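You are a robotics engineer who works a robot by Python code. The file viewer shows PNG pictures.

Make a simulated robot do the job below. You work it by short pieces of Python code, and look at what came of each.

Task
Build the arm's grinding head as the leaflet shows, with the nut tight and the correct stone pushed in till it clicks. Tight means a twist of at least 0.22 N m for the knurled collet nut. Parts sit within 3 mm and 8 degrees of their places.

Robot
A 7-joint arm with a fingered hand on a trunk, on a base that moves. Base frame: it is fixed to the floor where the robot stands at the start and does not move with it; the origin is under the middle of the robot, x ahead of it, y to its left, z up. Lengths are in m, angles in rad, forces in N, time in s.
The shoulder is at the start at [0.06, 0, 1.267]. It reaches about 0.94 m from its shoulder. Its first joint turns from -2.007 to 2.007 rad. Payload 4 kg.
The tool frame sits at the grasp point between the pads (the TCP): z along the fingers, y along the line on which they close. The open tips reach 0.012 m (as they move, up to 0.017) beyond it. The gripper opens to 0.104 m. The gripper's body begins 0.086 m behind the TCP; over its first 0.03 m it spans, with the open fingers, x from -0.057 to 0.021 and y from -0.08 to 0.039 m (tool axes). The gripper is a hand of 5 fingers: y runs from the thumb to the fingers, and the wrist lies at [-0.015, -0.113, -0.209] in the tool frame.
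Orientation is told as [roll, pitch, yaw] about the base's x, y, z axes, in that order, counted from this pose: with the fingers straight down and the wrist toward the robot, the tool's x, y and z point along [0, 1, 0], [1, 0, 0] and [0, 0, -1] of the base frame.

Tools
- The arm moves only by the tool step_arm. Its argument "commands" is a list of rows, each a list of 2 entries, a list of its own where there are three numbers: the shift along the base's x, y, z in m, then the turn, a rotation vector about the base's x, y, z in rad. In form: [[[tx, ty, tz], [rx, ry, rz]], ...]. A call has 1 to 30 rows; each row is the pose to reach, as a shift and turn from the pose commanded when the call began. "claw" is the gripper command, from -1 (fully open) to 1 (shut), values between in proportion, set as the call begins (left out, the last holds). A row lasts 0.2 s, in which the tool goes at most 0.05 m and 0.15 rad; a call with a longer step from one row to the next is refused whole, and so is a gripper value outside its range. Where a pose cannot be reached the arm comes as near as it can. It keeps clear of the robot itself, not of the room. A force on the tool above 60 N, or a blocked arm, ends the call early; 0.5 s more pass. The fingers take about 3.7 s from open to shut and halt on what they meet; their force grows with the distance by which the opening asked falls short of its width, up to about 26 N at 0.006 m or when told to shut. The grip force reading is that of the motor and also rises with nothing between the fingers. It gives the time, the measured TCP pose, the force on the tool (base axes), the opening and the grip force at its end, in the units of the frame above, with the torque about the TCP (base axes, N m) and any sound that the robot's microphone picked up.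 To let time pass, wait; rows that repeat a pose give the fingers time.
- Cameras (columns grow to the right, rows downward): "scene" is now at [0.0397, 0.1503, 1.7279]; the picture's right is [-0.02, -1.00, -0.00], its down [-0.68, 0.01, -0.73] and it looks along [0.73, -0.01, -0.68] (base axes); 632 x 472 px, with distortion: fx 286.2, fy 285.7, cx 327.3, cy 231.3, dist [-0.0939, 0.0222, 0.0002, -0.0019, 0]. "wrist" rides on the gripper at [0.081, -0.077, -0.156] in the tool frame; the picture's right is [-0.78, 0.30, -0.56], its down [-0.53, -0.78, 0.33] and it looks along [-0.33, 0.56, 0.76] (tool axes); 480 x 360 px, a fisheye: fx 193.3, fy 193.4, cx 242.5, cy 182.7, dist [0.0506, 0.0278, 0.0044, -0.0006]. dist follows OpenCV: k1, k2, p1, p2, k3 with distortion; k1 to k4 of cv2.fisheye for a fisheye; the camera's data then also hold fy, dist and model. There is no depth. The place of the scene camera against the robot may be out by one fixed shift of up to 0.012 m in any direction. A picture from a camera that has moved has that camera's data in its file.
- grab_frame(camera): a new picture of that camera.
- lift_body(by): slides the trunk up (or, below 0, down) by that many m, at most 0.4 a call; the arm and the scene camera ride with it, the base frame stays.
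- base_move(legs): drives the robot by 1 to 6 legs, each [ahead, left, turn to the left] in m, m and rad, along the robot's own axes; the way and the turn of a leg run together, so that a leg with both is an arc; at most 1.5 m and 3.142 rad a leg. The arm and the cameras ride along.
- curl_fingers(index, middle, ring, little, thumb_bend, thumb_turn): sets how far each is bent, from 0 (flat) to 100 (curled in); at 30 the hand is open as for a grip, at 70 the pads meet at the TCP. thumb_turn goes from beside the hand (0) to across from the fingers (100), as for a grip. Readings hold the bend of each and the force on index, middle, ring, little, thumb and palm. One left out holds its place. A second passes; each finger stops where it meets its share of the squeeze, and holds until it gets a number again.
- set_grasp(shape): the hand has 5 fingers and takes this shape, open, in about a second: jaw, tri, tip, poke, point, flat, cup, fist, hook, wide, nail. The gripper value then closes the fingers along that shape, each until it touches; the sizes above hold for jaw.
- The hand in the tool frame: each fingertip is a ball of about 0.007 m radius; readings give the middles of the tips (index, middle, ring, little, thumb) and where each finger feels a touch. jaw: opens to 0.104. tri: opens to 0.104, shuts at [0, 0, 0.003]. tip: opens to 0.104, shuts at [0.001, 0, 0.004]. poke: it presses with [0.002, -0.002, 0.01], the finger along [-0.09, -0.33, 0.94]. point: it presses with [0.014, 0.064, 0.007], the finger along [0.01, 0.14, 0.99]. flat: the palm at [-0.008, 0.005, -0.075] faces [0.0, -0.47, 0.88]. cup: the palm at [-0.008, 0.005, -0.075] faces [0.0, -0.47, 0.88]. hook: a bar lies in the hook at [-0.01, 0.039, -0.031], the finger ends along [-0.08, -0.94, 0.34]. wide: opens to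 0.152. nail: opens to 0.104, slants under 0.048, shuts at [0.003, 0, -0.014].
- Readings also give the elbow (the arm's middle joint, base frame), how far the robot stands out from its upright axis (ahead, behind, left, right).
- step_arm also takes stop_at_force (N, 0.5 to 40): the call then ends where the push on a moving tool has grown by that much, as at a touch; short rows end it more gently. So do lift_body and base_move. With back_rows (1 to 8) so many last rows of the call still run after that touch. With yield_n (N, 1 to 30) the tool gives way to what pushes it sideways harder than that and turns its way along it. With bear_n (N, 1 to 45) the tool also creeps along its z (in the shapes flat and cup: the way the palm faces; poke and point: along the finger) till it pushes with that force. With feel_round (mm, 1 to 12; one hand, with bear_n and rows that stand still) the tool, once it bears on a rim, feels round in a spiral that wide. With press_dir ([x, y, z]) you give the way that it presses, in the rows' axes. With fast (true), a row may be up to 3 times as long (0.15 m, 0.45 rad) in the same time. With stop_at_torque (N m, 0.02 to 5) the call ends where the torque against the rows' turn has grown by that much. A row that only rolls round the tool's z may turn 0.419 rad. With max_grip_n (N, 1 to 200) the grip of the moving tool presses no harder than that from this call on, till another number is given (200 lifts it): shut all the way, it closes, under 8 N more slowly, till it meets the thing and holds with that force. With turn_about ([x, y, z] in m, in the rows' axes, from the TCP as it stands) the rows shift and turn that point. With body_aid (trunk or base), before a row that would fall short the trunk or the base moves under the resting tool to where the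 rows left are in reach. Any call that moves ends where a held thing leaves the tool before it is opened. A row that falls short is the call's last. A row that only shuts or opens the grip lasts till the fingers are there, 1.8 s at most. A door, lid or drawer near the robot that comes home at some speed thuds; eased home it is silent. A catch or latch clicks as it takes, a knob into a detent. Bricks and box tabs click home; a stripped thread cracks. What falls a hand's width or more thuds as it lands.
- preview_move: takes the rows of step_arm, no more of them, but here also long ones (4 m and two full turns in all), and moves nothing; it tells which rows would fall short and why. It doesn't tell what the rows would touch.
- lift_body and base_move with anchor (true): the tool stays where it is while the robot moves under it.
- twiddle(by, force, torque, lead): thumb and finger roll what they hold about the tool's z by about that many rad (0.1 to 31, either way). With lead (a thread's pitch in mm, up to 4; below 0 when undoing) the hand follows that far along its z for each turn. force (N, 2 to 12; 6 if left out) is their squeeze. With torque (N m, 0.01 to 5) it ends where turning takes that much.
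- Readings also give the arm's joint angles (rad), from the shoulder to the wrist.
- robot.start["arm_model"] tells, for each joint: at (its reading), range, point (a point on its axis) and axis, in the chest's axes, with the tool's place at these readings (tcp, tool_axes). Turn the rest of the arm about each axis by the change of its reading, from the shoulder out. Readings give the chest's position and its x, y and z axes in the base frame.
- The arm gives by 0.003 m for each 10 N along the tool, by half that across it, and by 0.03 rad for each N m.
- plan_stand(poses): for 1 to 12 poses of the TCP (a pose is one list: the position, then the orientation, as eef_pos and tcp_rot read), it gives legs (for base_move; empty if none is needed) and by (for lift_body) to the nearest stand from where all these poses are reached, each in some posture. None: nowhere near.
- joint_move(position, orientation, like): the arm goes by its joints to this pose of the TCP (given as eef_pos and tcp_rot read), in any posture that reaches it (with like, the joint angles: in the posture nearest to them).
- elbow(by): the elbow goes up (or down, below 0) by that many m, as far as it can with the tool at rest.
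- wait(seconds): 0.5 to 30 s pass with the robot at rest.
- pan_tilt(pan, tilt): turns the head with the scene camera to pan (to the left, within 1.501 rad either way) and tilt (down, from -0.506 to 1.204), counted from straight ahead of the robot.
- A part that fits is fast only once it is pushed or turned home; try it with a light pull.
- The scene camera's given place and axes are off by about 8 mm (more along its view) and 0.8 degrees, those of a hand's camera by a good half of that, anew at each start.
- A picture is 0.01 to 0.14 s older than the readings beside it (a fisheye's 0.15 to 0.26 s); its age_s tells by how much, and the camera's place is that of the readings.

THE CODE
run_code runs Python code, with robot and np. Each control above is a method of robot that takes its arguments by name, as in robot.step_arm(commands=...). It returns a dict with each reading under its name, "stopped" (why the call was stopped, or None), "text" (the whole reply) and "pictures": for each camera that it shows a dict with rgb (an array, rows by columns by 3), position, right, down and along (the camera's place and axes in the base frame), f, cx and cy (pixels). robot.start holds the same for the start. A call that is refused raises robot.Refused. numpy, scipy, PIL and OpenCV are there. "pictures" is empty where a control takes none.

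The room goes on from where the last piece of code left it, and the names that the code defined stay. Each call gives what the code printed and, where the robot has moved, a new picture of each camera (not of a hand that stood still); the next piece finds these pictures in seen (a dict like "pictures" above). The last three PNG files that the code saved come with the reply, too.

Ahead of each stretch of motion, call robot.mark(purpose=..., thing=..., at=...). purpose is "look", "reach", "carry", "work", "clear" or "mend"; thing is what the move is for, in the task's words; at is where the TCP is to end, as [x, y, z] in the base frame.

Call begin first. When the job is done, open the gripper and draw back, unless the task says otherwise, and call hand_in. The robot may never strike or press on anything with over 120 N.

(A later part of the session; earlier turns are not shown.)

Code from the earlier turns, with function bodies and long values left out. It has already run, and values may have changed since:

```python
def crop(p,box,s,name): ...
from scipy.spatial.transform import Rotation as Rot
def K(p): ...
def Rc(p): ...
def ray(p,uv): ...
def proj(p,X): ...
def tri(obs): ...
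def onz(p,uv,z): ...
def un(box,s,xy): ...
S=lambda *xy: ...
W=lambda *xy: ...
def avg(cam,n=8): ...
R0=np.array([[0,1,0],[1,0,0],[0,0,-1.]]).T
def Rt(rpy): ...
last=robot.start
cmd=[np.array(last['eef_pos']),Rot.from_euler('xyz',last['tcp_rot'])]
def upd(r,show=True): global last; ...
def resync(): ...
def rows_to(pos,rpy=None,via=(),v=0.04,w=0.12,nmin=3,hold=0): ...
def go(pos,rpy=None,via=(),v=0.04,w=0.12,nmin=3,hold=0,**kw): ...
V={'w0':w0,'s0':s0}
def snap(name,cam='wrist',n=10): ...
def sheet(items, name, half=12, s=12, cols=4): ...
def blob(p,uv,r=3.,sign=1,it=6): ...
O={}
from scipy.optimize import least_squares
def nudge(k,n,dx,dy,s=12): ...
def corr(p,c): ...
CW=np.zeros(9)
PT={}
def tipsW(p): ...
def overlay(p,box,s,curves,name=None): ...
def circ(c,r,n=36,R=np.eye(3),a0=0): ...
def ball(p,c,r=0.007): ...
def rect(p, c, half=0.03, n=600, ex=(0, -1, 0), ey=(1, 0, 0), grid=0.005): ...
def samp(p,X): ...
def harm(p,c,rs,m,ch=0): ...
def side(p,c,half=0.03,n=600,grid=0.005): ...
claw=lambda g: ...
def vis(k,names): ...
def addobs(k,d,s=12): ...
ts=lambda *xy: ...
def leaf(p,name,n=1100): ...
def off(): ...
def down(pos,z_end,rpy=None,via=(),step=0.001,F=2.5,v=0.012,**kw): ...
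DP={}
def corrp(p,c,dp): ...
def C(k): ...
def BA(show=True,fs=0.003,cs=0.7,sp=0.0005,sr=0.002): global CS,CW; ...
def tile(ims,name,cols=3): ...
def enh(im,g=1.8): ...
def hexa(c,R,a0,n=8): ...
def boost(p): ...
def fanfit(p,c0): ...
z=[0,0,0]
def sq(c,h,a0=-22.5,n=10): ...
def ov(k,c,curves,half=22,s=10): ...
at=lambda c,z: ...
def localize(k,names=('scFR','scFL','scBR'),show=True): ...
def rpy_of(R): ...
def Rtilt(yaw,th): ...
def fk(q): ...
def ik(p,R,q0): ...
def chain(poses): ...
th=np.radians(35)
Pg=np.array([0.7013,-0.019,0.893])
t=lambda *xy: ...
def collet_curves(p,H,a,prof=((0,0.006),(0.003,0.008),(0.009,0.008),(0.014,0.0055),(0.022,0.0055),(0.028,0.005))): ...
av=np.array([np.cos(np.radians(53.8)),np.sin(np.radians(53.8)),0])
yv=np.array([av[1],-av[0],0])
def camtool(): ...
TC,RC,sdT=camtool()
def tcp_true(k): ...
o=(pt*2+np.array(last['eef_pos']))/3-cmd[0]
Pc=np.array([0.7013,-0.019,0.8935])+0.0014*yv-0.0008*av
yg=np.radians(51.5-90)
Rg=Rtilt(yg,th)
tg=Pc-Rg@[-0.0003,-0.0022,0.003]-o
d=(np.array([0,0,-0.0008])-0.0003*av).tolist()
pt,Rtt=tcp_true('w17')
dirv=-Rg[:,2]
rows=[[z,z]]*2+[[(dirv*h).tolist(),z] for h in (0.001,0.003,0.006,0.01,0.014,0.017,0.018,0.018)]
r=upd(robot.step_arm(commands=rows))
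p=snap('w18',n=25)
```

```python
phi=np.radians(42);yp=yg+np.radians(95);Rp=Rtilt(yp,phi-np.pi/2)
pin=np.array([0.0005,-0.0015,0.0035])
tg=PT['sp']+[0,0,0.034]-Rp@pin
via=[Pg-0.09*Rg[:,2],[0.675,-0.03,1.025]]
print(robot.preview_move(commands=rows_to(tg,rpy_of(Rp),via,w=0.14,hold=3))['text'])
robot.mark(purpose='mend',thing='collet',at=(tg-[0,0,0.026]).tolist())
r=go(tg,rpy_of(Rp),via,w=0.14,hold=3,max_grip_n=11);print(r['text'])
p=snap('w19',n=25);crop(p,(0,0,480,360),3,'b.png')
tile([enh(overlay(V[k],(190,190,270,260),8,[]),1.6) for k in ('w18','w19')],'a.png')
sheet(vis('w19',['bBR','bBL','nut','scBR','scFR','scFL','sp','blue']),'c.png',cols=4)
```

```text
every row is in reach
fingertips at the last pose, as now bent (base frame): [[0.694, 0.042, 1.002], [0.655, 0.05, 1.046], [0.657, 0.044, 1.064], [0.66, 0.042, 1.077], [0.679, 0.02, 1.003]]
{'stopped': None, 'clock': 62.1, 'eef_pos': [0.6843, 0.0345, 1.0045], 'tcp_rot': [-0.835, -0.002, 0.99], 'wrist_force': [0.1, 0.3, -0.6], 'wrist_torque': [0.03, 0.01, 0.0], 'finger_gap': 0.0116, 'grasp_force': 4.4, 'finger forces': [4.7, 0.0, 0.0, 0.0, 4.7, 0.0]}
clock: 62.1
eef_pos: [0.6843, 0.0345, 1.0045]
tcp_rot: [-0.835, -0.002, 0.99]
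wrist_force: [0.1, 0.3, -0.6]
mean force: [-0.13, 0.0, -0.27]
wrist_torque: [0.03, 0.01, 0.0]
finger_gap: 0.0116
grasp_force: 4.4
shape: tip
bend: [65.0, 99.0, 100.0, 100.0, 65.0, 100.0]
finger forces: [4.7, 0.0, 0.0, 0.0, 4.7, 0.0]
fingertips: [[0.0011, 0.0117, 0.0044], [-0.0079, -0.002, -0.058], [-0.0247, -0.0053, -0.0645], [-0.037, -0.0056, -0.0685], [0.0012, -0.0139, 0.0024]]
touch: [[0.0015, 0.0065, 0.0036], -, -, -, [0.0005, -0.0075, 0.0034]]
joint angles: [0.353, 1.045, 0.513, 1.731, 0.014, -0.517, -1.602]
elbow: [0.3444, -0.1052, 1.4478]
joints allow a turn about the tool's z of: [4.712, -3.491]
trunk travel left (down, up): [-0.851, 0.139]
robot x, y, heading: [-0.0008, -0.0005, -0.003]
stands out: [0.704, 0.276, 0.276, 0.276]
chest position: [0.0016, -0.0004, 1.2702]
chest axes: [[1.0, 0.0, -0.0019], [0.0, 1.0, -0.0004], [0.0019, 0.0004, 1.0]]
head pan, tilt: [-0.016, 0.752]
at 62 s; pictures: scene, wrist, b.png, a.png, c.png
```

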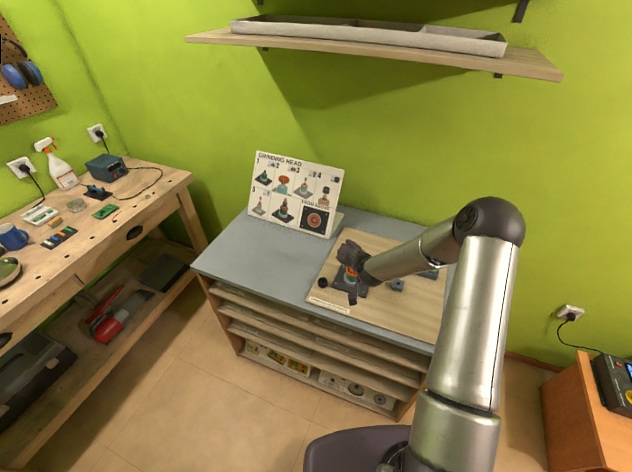

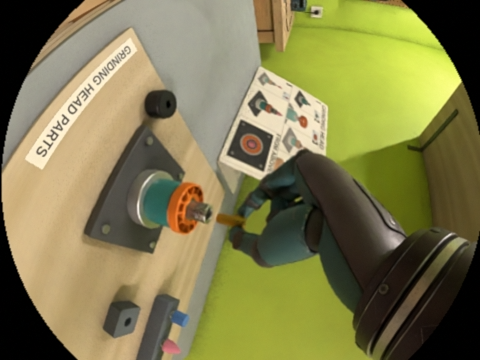

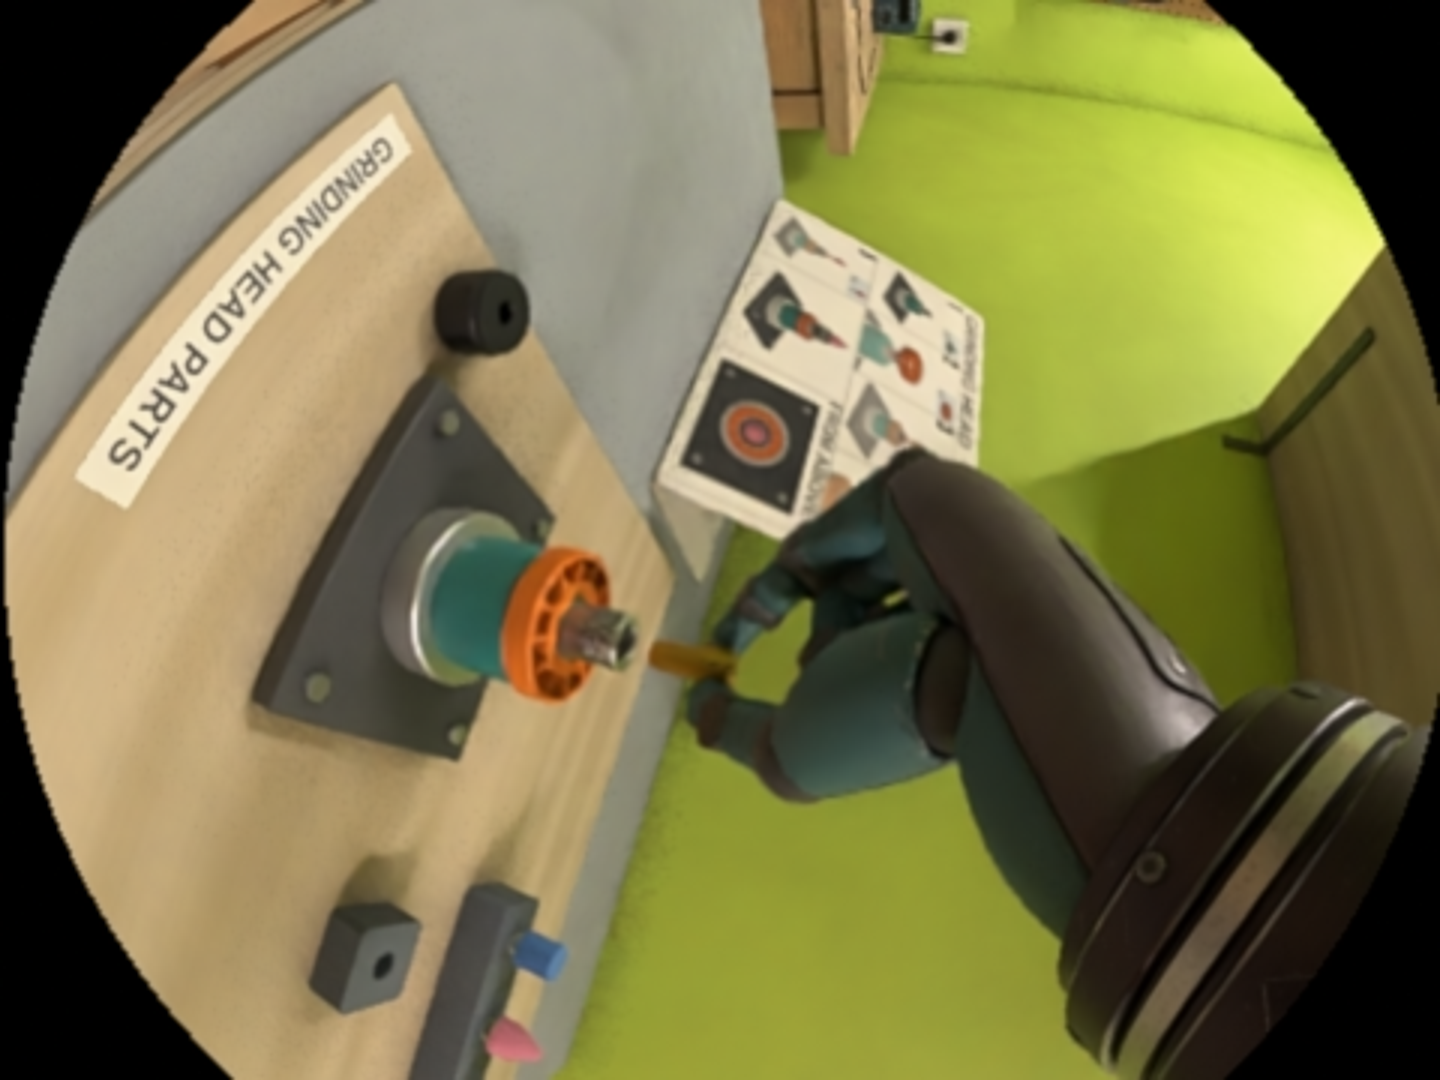

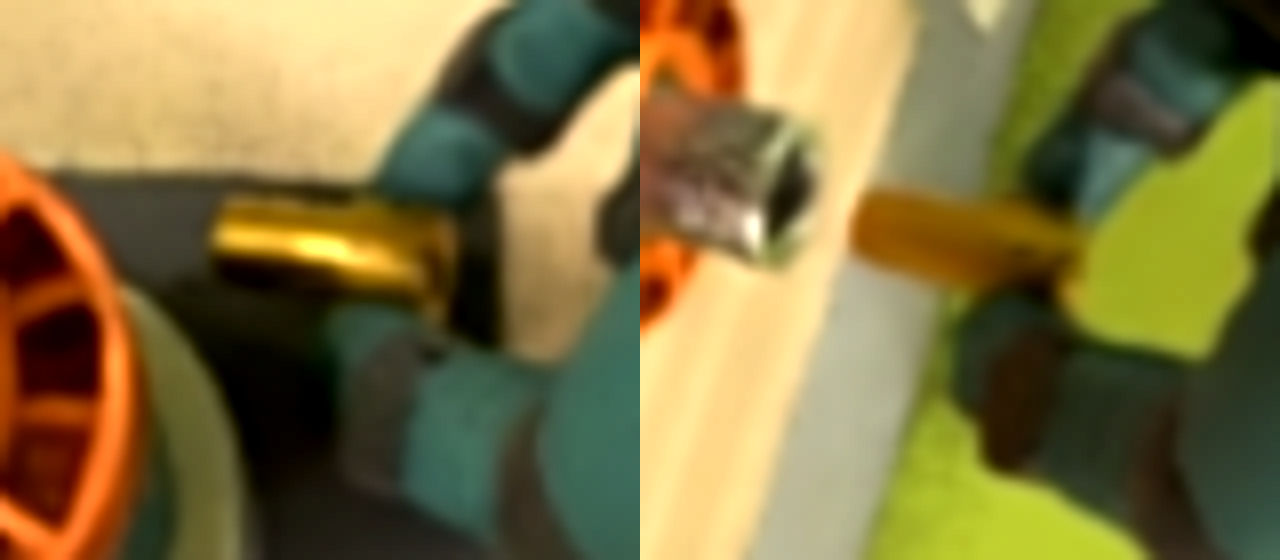

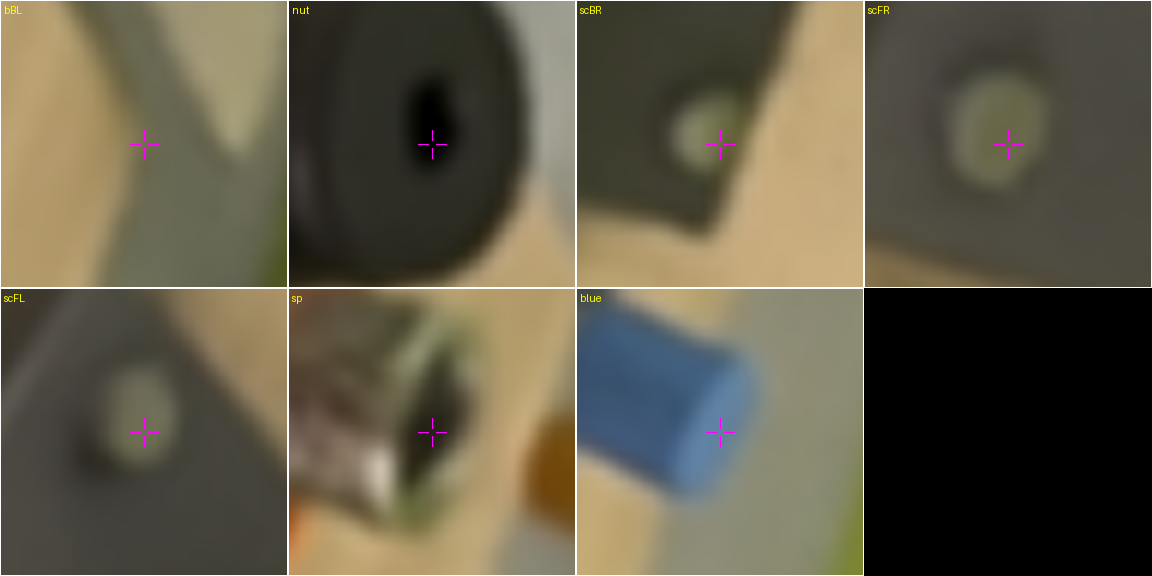

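```python
addobs('w19',{'bBL':(-2,-13),'nut':(-1,-21),'scBR':(-12,-12),'scFR':(-9,-15),'scFL':(-2,-16),'sp':(-1,-10),'blue':(-3,-7)})
O['w19']['bFL']=t(394,81)
BA(False,sp=0.0007);print(CW,PT['sp'],DP['w19'],DP['w17'])
pt,Rtt=tcp_true('w19');print(pt,rpy_of(Rtt),cmd[0])
def xfer(X,k1,k2,vec=False):
    a,b=C(k1),C(k2);Q=Rc(b)@Rc(a).T
    return Q@X if vec else b['position']+Q@(X-a['position'])
ims=[enh(rect(C('w17'),Pc,0.03,600,ex=-av,ey=yv),2.2)]
P19=xfer(Pc,'w17','w19');a19=xfer(av,'w17','w19',True);y19=xfer(yv,'w17','w19',True)
ims.append(enh(rect(C('w18'),xfer(Pc,'w17','w18'),0.03,600,ex=-xfer(av,'w17','w18',True),ey=xfer(yv,'w17','w18',True)),2.2))
ims.append(enh(rect(C('w19'),P19,0.03,600,ex=-a19,ey=y19),1.4))
ims.append(enh(rect(C('w16'),Pc,0.03,600,ex=-av,ey=yv),2.2))
tile(ims,'a.png',2)
print(P19,a19,y19,'pin',pt+Rtt@[0.001,-0.0007,0.0035])
enh(rect(C('w19'),PT['sp']+[0,0,0.015],0.035,980,ex=-Rtt[:,1]*[1,1,0],ey=(0,0,1)),1.3).save('b.png')
```

```text
[-0.0006 -0.0038  0.0059 -0.007  -0.0064 -0.0048 -0.0017 -0.5641 -0.5935] [0.6854 0.0315 0.9675] [ 0.0003 -0.0006  0.0001 -0.0016 -0.001  -0.0004] [ 0.0001 -0.0004 -0.0001 -0.0002 -0.      0.0001]
[0.6848 0.0336 1.0039] [-0.8356 -0.0004  0.9877] [0.6846 0.0335 1.0048]
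[0.6861 0.0307 1.0016] [-0.1255  0.0385 -0.9913] [ 0.5415  0.8399 -0.0359] pin [0.686  0.0319 1.0008]
at 62 s; pictures: a.png, b.png
```

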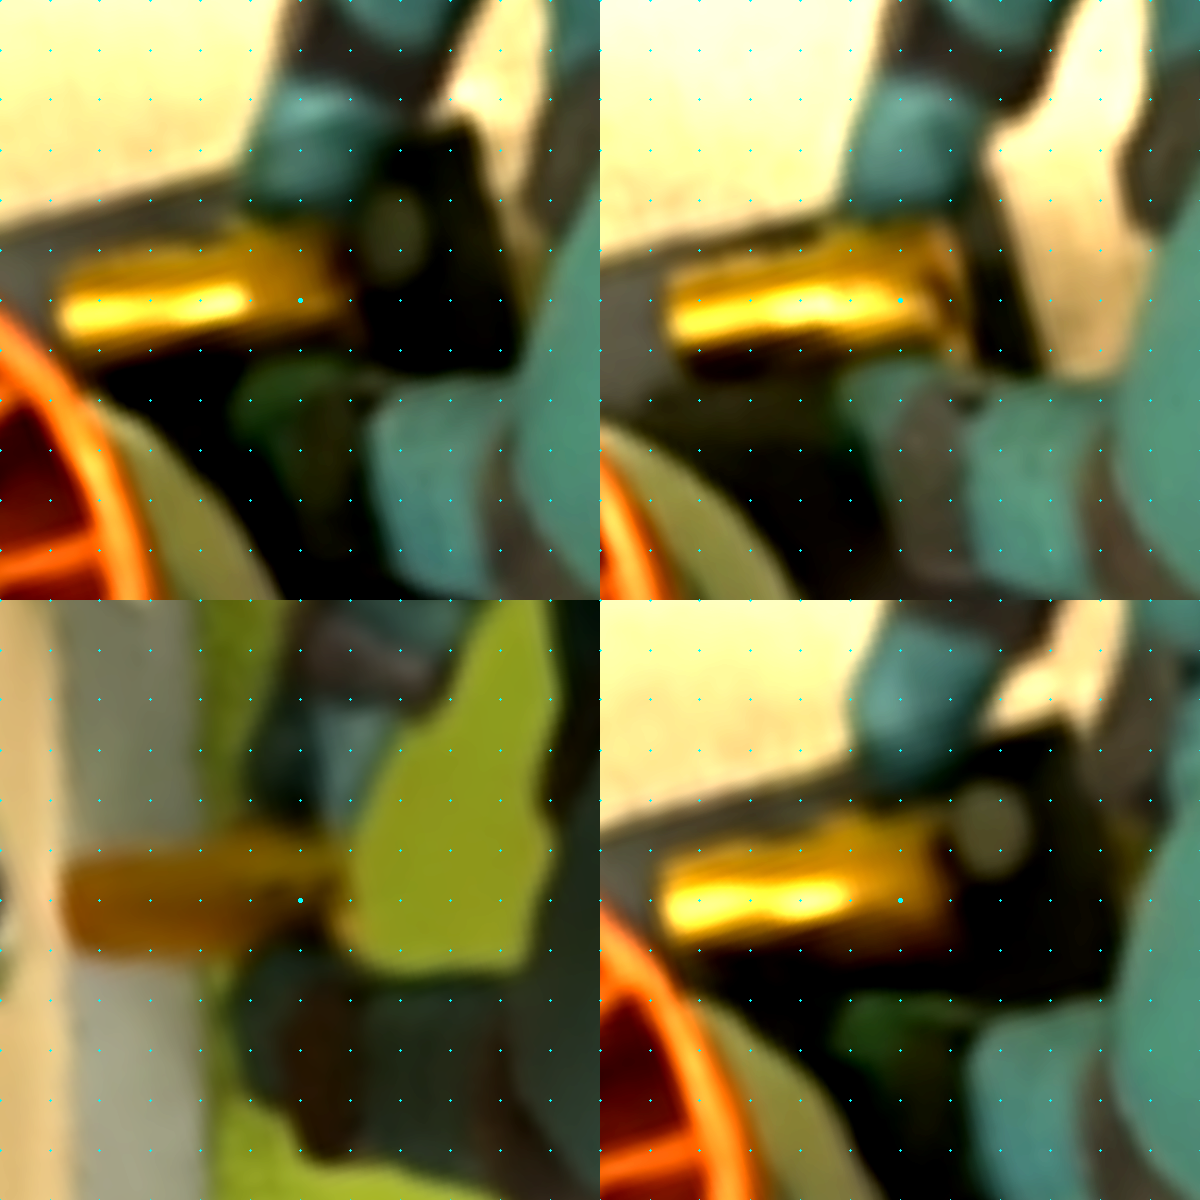

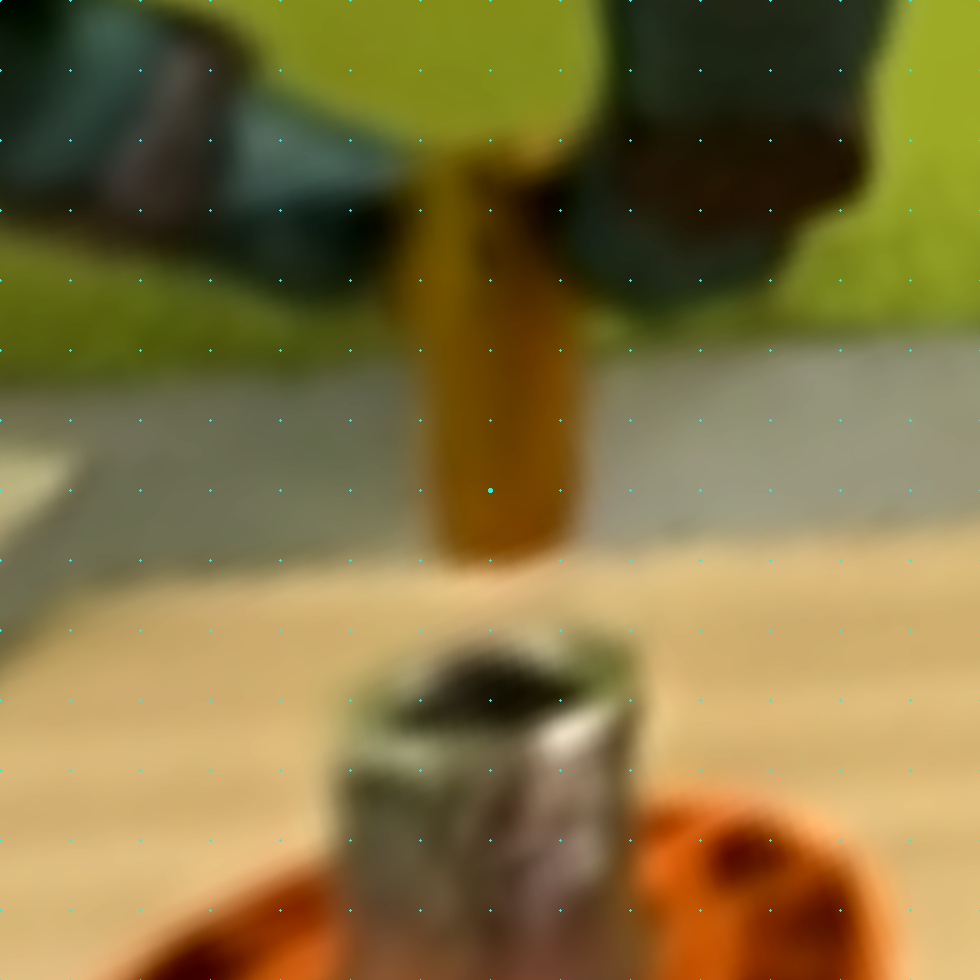

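```python
tg=cmd[0]+[-0.0009,0.0011,-0.006]
r=down(tg,tg[2]-0.026,step=0.001,F=2);print(r['text'])
p=snap('w20',n=20);localize('w20',('scFR','scFL'))
enh(rect(C('w20'),PT['sp']+[0,0,0.005],0.035,980,ex=-Rtt[:,1]*[1,1,0],ey=(0,0,1)),1.5).save('b.png')
```

```text
{'stopped': "stopped in row 27: the force on the tool changed by as much as was asked; the commanded pose now lies on the row's line, as far along as the tool got", 'clock': 68.1, 'eef_pos': [0.683, 0.0332, 0.9771], 'tcp_rot': [-0.833, -0.002, 0.99], 'wrist_force': [-1.6, -0.1, 0.9], 'wrist_torque': [0.02, 0.0, -0.02], 'finger_gap': 0.0097, 'grasp_force': 6.3, 'finger forces': [5.8, 0.0, 0.0, 0.0, 6.2, 0.0]}
clock: 68.1
eef_pos: [0.683, 0.0332, 0.9771]
tcp_rot: [-0.833, -0.002, 0.99]
wrist_force: [-1.6, -0.1, 0.9]
wrist_torque: [0.02, 0.0, -0.02]
finger_gap: 0.0097
grasp_force: 6.3
shape: tip
bend: [65.0, 100.0, 100.0, 100.0, 65.0, 100.0]
finger forces: [5.8, 0.0, 0.0, 0.0, 6.2, 0.0]
fingertips: [[0.0014, 0.0125, 0.0052], [-0.0081, -0.0021, -0.0582], [-0.0253, -0.0042, -0.0655], [-0.0365, -0.006, -0.0701], [-0.0008, -0.0139, 0.0028]]
touch: [[0.0006, 0.0062, 0.0046], -, -, -, [0.0004, -0.0074, 0.0033]]
joint angles: [0.346, 1.117, 0.499, 1.703, -0.024, -0.555, -1.592]
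elbow: [0.3577, -0.1083, 1.4252]
joints allow a turn about the tool's z of: [4.363, -3.491]
trunk travel left (down, up): [-0.851, 0.139]
robot x, y, heading: [-0.0008, -0.0005, -0.003]
stands out: [0.704, 0.276, 0.276, 0.276]
chest position: [0.0013, -0.0003, 1.2702]
chest axes: [[1.0, 0.0, -0.0017], [0.0, 1.0, -0.0005], [0.0017, 0.0005, 1.0]]
head pan, tilt: [-0.016, 0.752]
stopped in row 27: the force on the tool changed by as much as was asked; the commanded pose now lies on the row's line, as far along as the tool got
w20 dp [ 10.9  -3.9 -14.9 -37.   -4.   19.3] res [ 3.73 -1.45 -5.11  1.29]
at 68 s; pictures: scene, wrist, b.png
```

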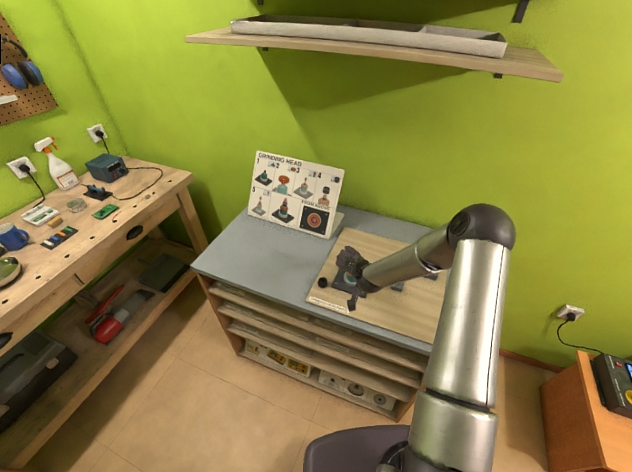

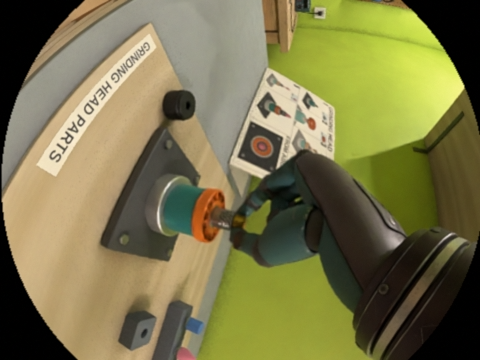

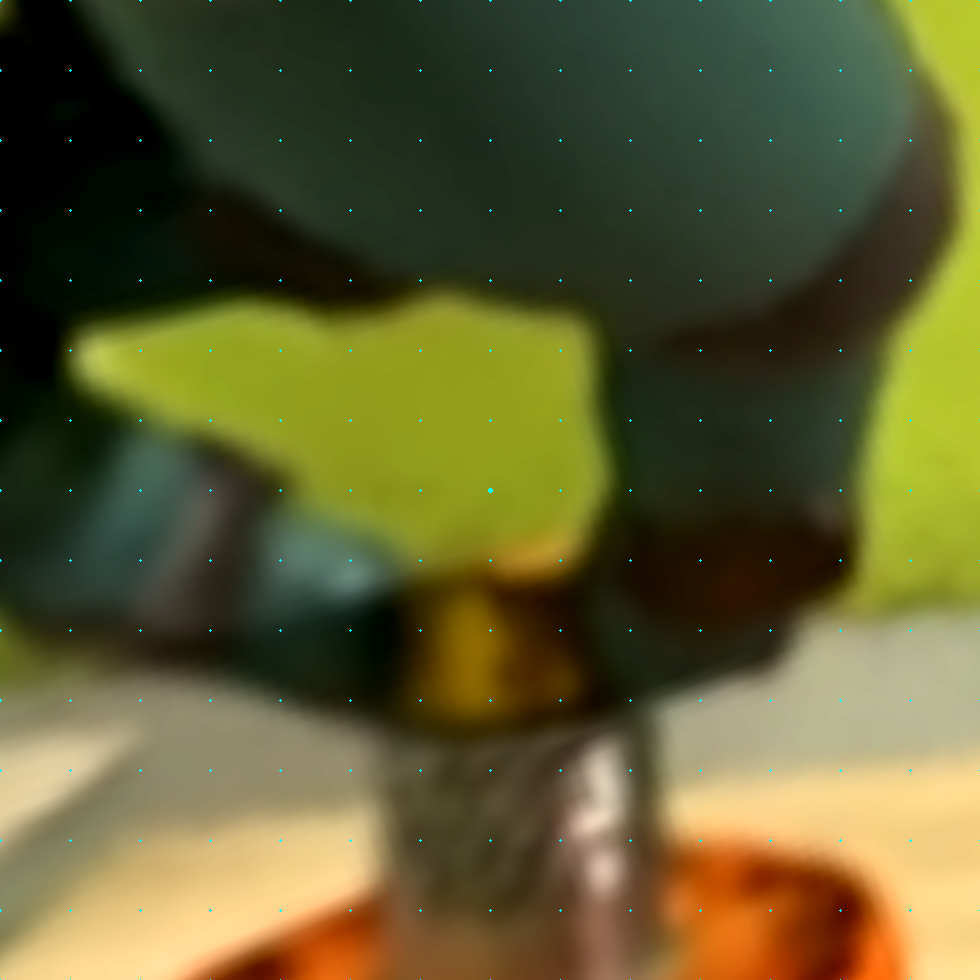

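```python
del O['w20'];DP.pop('w20')
def localize(k,names=('scFR','scFL','scBR'),show=True):
    O[k]={};DP.pop(k,None)
    for n in names:
        uv=proj(C(k),PT[n]);rr=0.0075*193/np.linalg.norm(PT[n]-C(k)['position'])
        b=blob(V[k],uv,rr,1 if n[:2]=='sc' else -1)
        if np.linalg.norm(b-uv)<3: O[k][n]=b
    names=list(O[k])
    if not names: del O[k];print('no fix');return
    f=lambda x:np.r_[((proj(corrp(V[k],CW,x),[PT[n] for n in names])-np.array([O[k][n] for n in names]))/0.2).ravel(),x/np.array([.0007]*3+[.002]*3)]
    s=least_squares(f,np.zeros(6),x_scale=1e-3);DP[k]=s.x
    if show: print(k,names,'dp',np.round(s.x*1000,1),'res',np.round(s.fun[:-6]*.2,2))
robot.mark(purpose='work',thing='collet',at=[0.683,0.033,0.975])
d=[-0.0008,-0.0003,0]
r=upd(robot.step_arm(commands=[[d,z]]*5,bear_n=4,press_dir=[0,0,-1]));resync();print(r['text'])
p=snap('w21',n=20);localize('w21',('scFR','scFL','nut'))
tile([enh(side(C(k),PT['sp'],0.03,600),1.5) for k in ('w20','w21')],'b.png')
```

```text
{'stopped': None, 'clock': 69.8, 'eef_pos': [0.684, 0.0349, 0.9763], 'tcp_rot': [-0.838, -0.004, 0.989], 'wrist_force': [-0.6, -1.1, 4.5], 'wrist_torque': [0.05, 0.0, 0.02], 'finger_gap': 0.0106, 'grasp_force': 11.0, 'finger forces': [10.5, 0.0, 0.1, 0.1, 10.8, 0.0]}
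clock: 69.8
eef_pos: [0.684, 0.0349, 0.9763]
tcp_rot: [-0.838, -0.004, 0.989]
wrist_force: [-0.6, -1.1, 4.5]
mean force: [-1.07, 0.21, 2.76]
wrist_torque: [0.05, 0.0, 0.02]
finger_gap: 0.0106
grasp_force: 11.0
shape: tip
bend: [66.0, 100.0, 100.0, 100.0, 65.0, 100.0]
finger forces: [10.5, 0.0, 0.1, 0.1, 10.8, 0.0]
fingertips: [[0.0004, 0.0112, 0.0044], [-0.0081, -0.0021, -0.0582], [-0.0253, -0.0042, -0.0655], [-0.0374, -0.0056, -0.0699], [-0.0008, -0.0139, 0.0028]]
touch: [[0.001, 0.0075, 0.0043], -, -, -, [0.0001, -0.0094, 0.0037]]
joint angles: [0.344, 1.124, 0.499, 1.702, -0.028, -0.56, -1.592]
elbow: [0.357, -0.1047, 1.4217]
joints allow a turn about the tool's z of: [4.363, -3.491]
trunk travel left (down, up): [-0.851, 0.139]
robot x, y, heading: [-0.0008, -0.0005, -0.003]
stands out: [0.703, 0.276, 0.276, 0.276]
chest position: [0.0022, -0.0, 1.2698]
chest axes: [[1.0, 0.0, -0.0014], [0.0, 1.0, -0.0004], [0.0014, 0.0004, 1.0]]
head pan, tilt: [-0.016, 0.752]
w21 ['scFR', 'nut'] dp [ 0.1  0.6  1.5 -2.2  1.2  3.5] res [ 0.28  0.17 -0.19 -0.3 ]
view azimuth -10.903281277186148
view azimuth -10.529397083963111
at 70 s; pictures: scene, wrist, b.png
```

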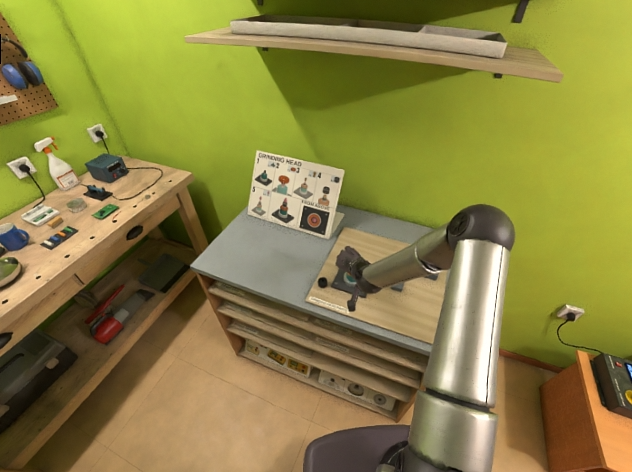

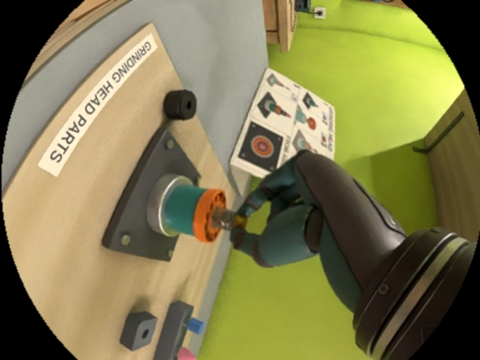

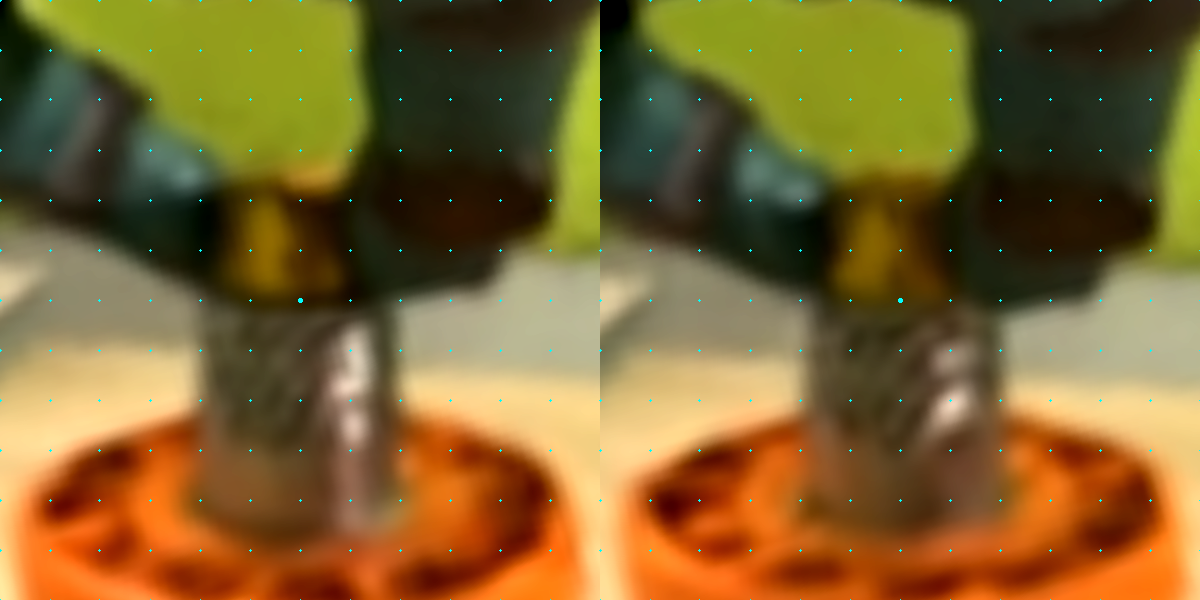

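```python
del O['w21']
Rn=Rt(last['tcp_rot']);dirv=-Rn[:,2]+[0,0,0.3];dirv/=np.linalg.norm(dirv)
robot.mark(purpose='clear',thing='collet',at=(cmd[0]+dirv*0.04).tolist())
rows=[[z,z]]*3+[[(dirv*h).tolist(),z] for h in (0.002,0.007,0.016,0.027,0.036,0.04,0.04)]
r=upd(robot.step_arm(commands=rows,claw=claw(0.048)));resync();print(r['text'])
p=snap('w22',n=20);localize('w22',('scFR','scFL','nut'))
tile([enh(side(C(k),PT['sp'],0.03,600),1.3) for k in ('w19','w22')],'b.png')
tile([enh(side(C(k),PT['nut']-[0,0,0.012],0.03,450),2.2) for k in ('w22','w19','w10')]+[enh(rect(C(k),PT['nut'],0.03,450),2) for k in ('w15','w16','w7')],'a.png')
```

```text
{'stopped': None, 'clock': 73.7, 'eef_pos': [0.663, 0.0476, 1.0053], 'tcp_rot': [-0.833, -0.004, 0.99], 'wrist_force': [0.7, -1.0, 0.5], 'wrist_torque': [0.03, 0.02, 0.01], 'finger_gap': 0.0486, 'grasp_force': 0.1, 'finger forces': [0.0, 0.0, 0.0, 0.0, 0.1, 0.0]}
clock: 73.7
eef_pos: [0.663, 0.0476, 1.0053]
tcp_rot: [-0.833, -0.004, 0.99]
wrist_force: [0.7, -1.0, 0.5]
wrist_torque: [0.03, 0.02, 0.01]
finger_gap: 0.0486
grasp_force: 0.1
shape: tip
bend: [51.0, 93.0, 95.0, 96.0, 51.0, 100.0]
finger forces: [0.0, 0.0, 0.0, 0.0, 0.1, 0.0]
fingertips: [[-0.0008, 0.0316, 0.0044], [-0.0091, -0.0043, -0.0464], [-0.0253, -0.0071, -0.0558], [-0.0362, -0.0094, -0.0617], [0.0006, -0.0321, 0.003]]
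joint angles: [0.321, 1.014, 0.497, 1.803, 0.037, -0.574, -1.585]
elbow: [0.3406, -0.0922, 1.4566]
joints allow a turn about the tool's z of: [4.887, -3.491]
trunk travel left (down, up): [-0.85, 0.14]
robot x, y, heading: [-0.0008, -0.0005, -0.003]
stands out: [0.696, 0.276, 0.276, 0.276]
chest position: [0.0041, 0.0016, 1.2713]
chest axes: [[1.0, 0.0, -0.0018], [0.0, 1.0, -0.0005], [0.0018, 0.0005, 1.0]]
head pan, tilt: [-0.016, 0.752]
w22 ['scFR', 'scFL', 'nut'] dp [ 2.8  0.2 -2.7 -5.1 -0.8  4.1] res [ 0.96 -0.38 -1.12  0.05  0.01  0.19]
view azimuth -10.716844458160837
view azimuth -13.425019939736613
view azimuth 18.94718382841523
view azimuth 24.542919309338345
view azimuth 67.94747733607696
at 74 s; pictures: scene, wrist, b.png, a.png
```

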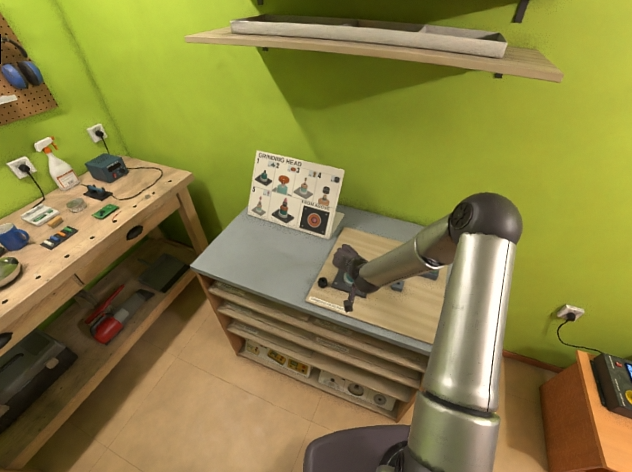

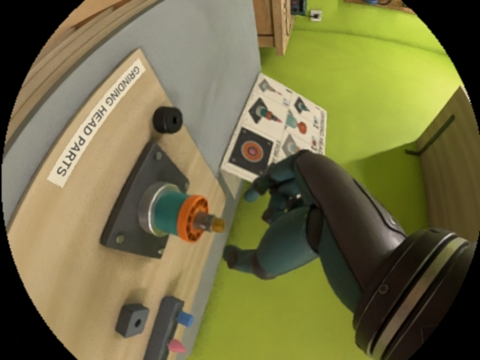

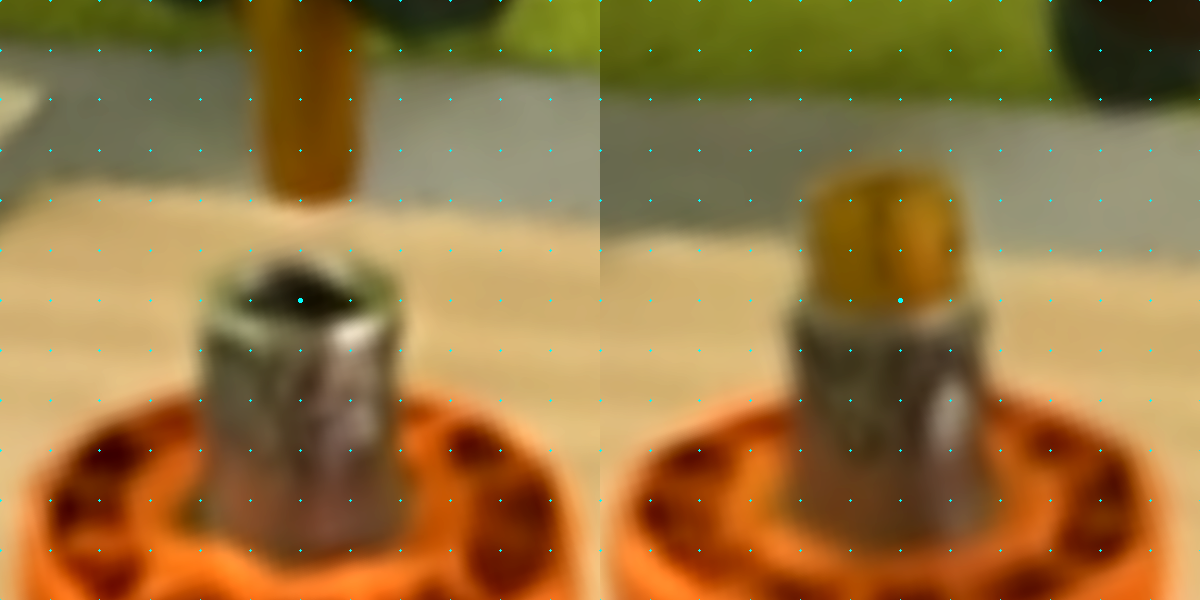

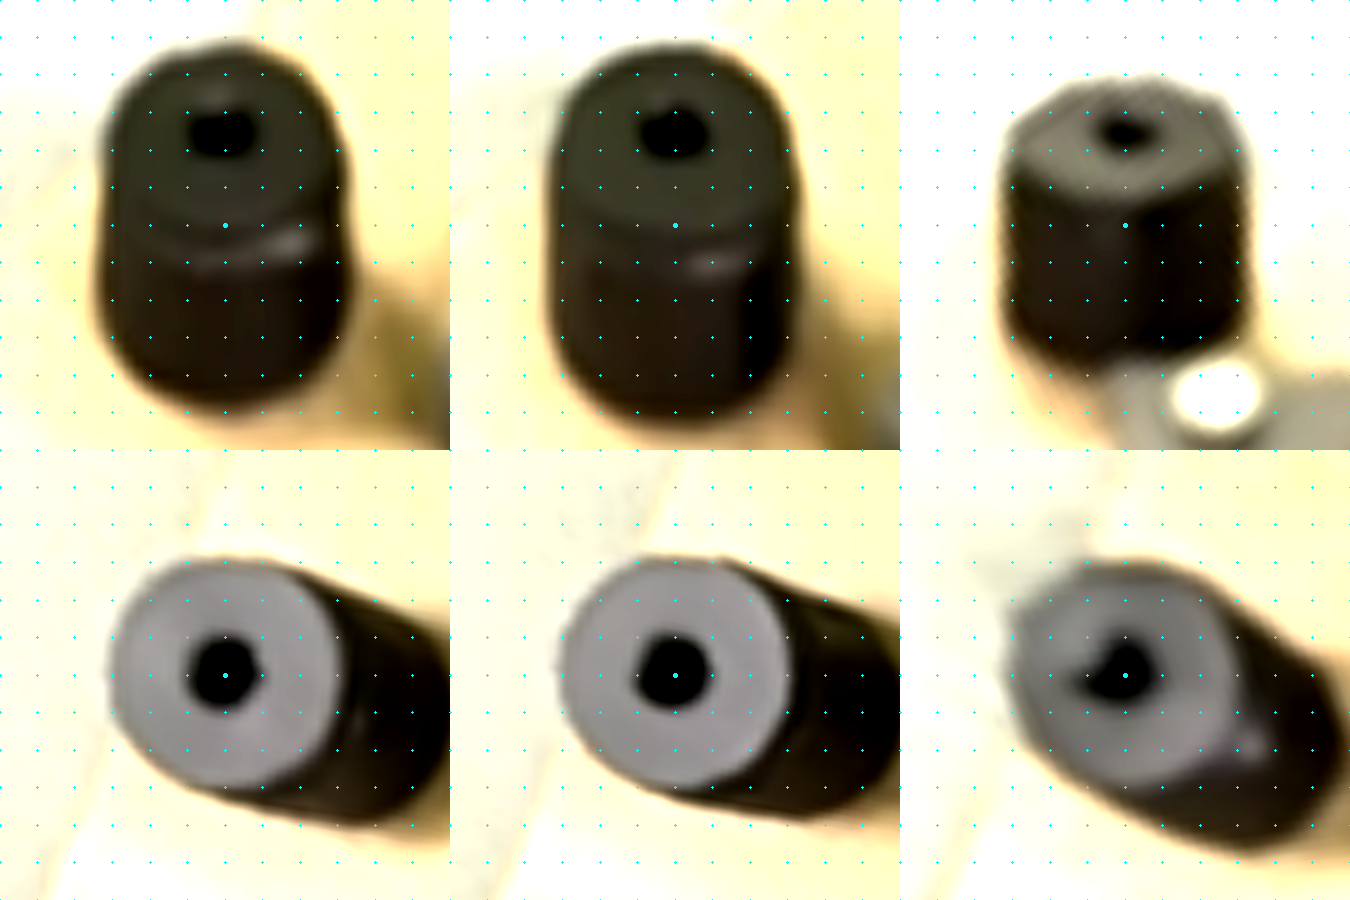

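```python
del O['w22'];DP.pop('w22')
print(PT['nut'])
robot.mark(purpose='reach',thing='knurled collet nut',at=at(PT['nut'],0.888).tolist())
tg=at(PT['nut'],0.922);via=[[0.668,0.12,1.015],at(PT['nut'],0.97)]
print(robot.preview_move(commands=rows_to(tg,[0,0,0.5],via))['text'])
r=go(tg,[0,0,0.5],via,hold=3);print(r['text'])
p=snap('w23',n=20);crop(p,(0,0,480,360),3,'b.png')
sheet(vis('w23',['bFL','nut','scBR','scFR','scFL','scBL']),'c.png',cols=3)
leaf(C('w23'),'a.png',1400)
```

```text
[0.6737 0.1423 0.8941]
every row is in reach
fingertips at the last pose, as now bent (base frame): [[0.703, 0.157, 0.918], [0.676, 0.132, 0.97], [0.681, 0.117, 0.979], [0.684, 0.106, 0.985], [0.647, 0.127, 0.92]]
{'stopped': None, 'clock': 77.5, 'eef_pos': [0.674, 0.1417, 0.9208], 'tcp_rot': [-0.008, 0.006, 0.504], 'wrist_force': [0.6, 0.1, 0.0], 'wrist_torque': [0.01, 0.02, -0.02], 'finger_gap': 0.0486, 'grasp_force': 0.2, 'finger forces': [0.1, 0.1, 0.0, 0.1, 0.1, 0.1]}
clock: 77.5
eef_pos: [0.674, 0.1417, 0.9208]
tcp_rot: [-0.008, 0.006, 0.504]
wrist_force: [0.6, 0.1, 0.0]
mean force: [0.09, 0.03, -0.16]
wrist_torque: [0.01, 0.02, -0.02]
finger_gap: 0.0486
grasp_force: 0.2
shape: tip
bend: [51.0, 93.0, 95.0, 96.0, 51.0, 100.0]
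finger forces: [0.1, 0.1, 0.0, 0.1, 0.1, 0.1]
fingertips: [[-0.0008, 0.0316, 0.0044], [-0.0091, -0.0043, -0.0464], [-0.0253, -0.0071, -0.0558], [-0.0362, -0.0094, -0.0617], [0.0006, -0.0321, 0.003]]
joint angles: [0.026, 1.162, 0.262, 1.368, 0.81, 0.059, -1.295]
elbow: [0.3803, -0.0094, 1.4094]
joints allow a turn about the tool's z of: [2.269, -1.571]
trunk travel left (down, up): [-0.85, 0.14]
robot x, y, heading: [-0.0008, -0.0005, -0.003]
stands out: [0.726, 0.276, 0.276, 0.276]
chest position: [0.0045, 0.002, 1.2713]
chest axes: [[1.0, 0.0, -0.0022], [0.0, 1.0, -0.0008], [0.0022, 0.0008, 1.0]]
head pan, tilt: [-0.016, 0.752]
at 77 s; pictures: scene, wrist, b.png, c.png, a.png
```

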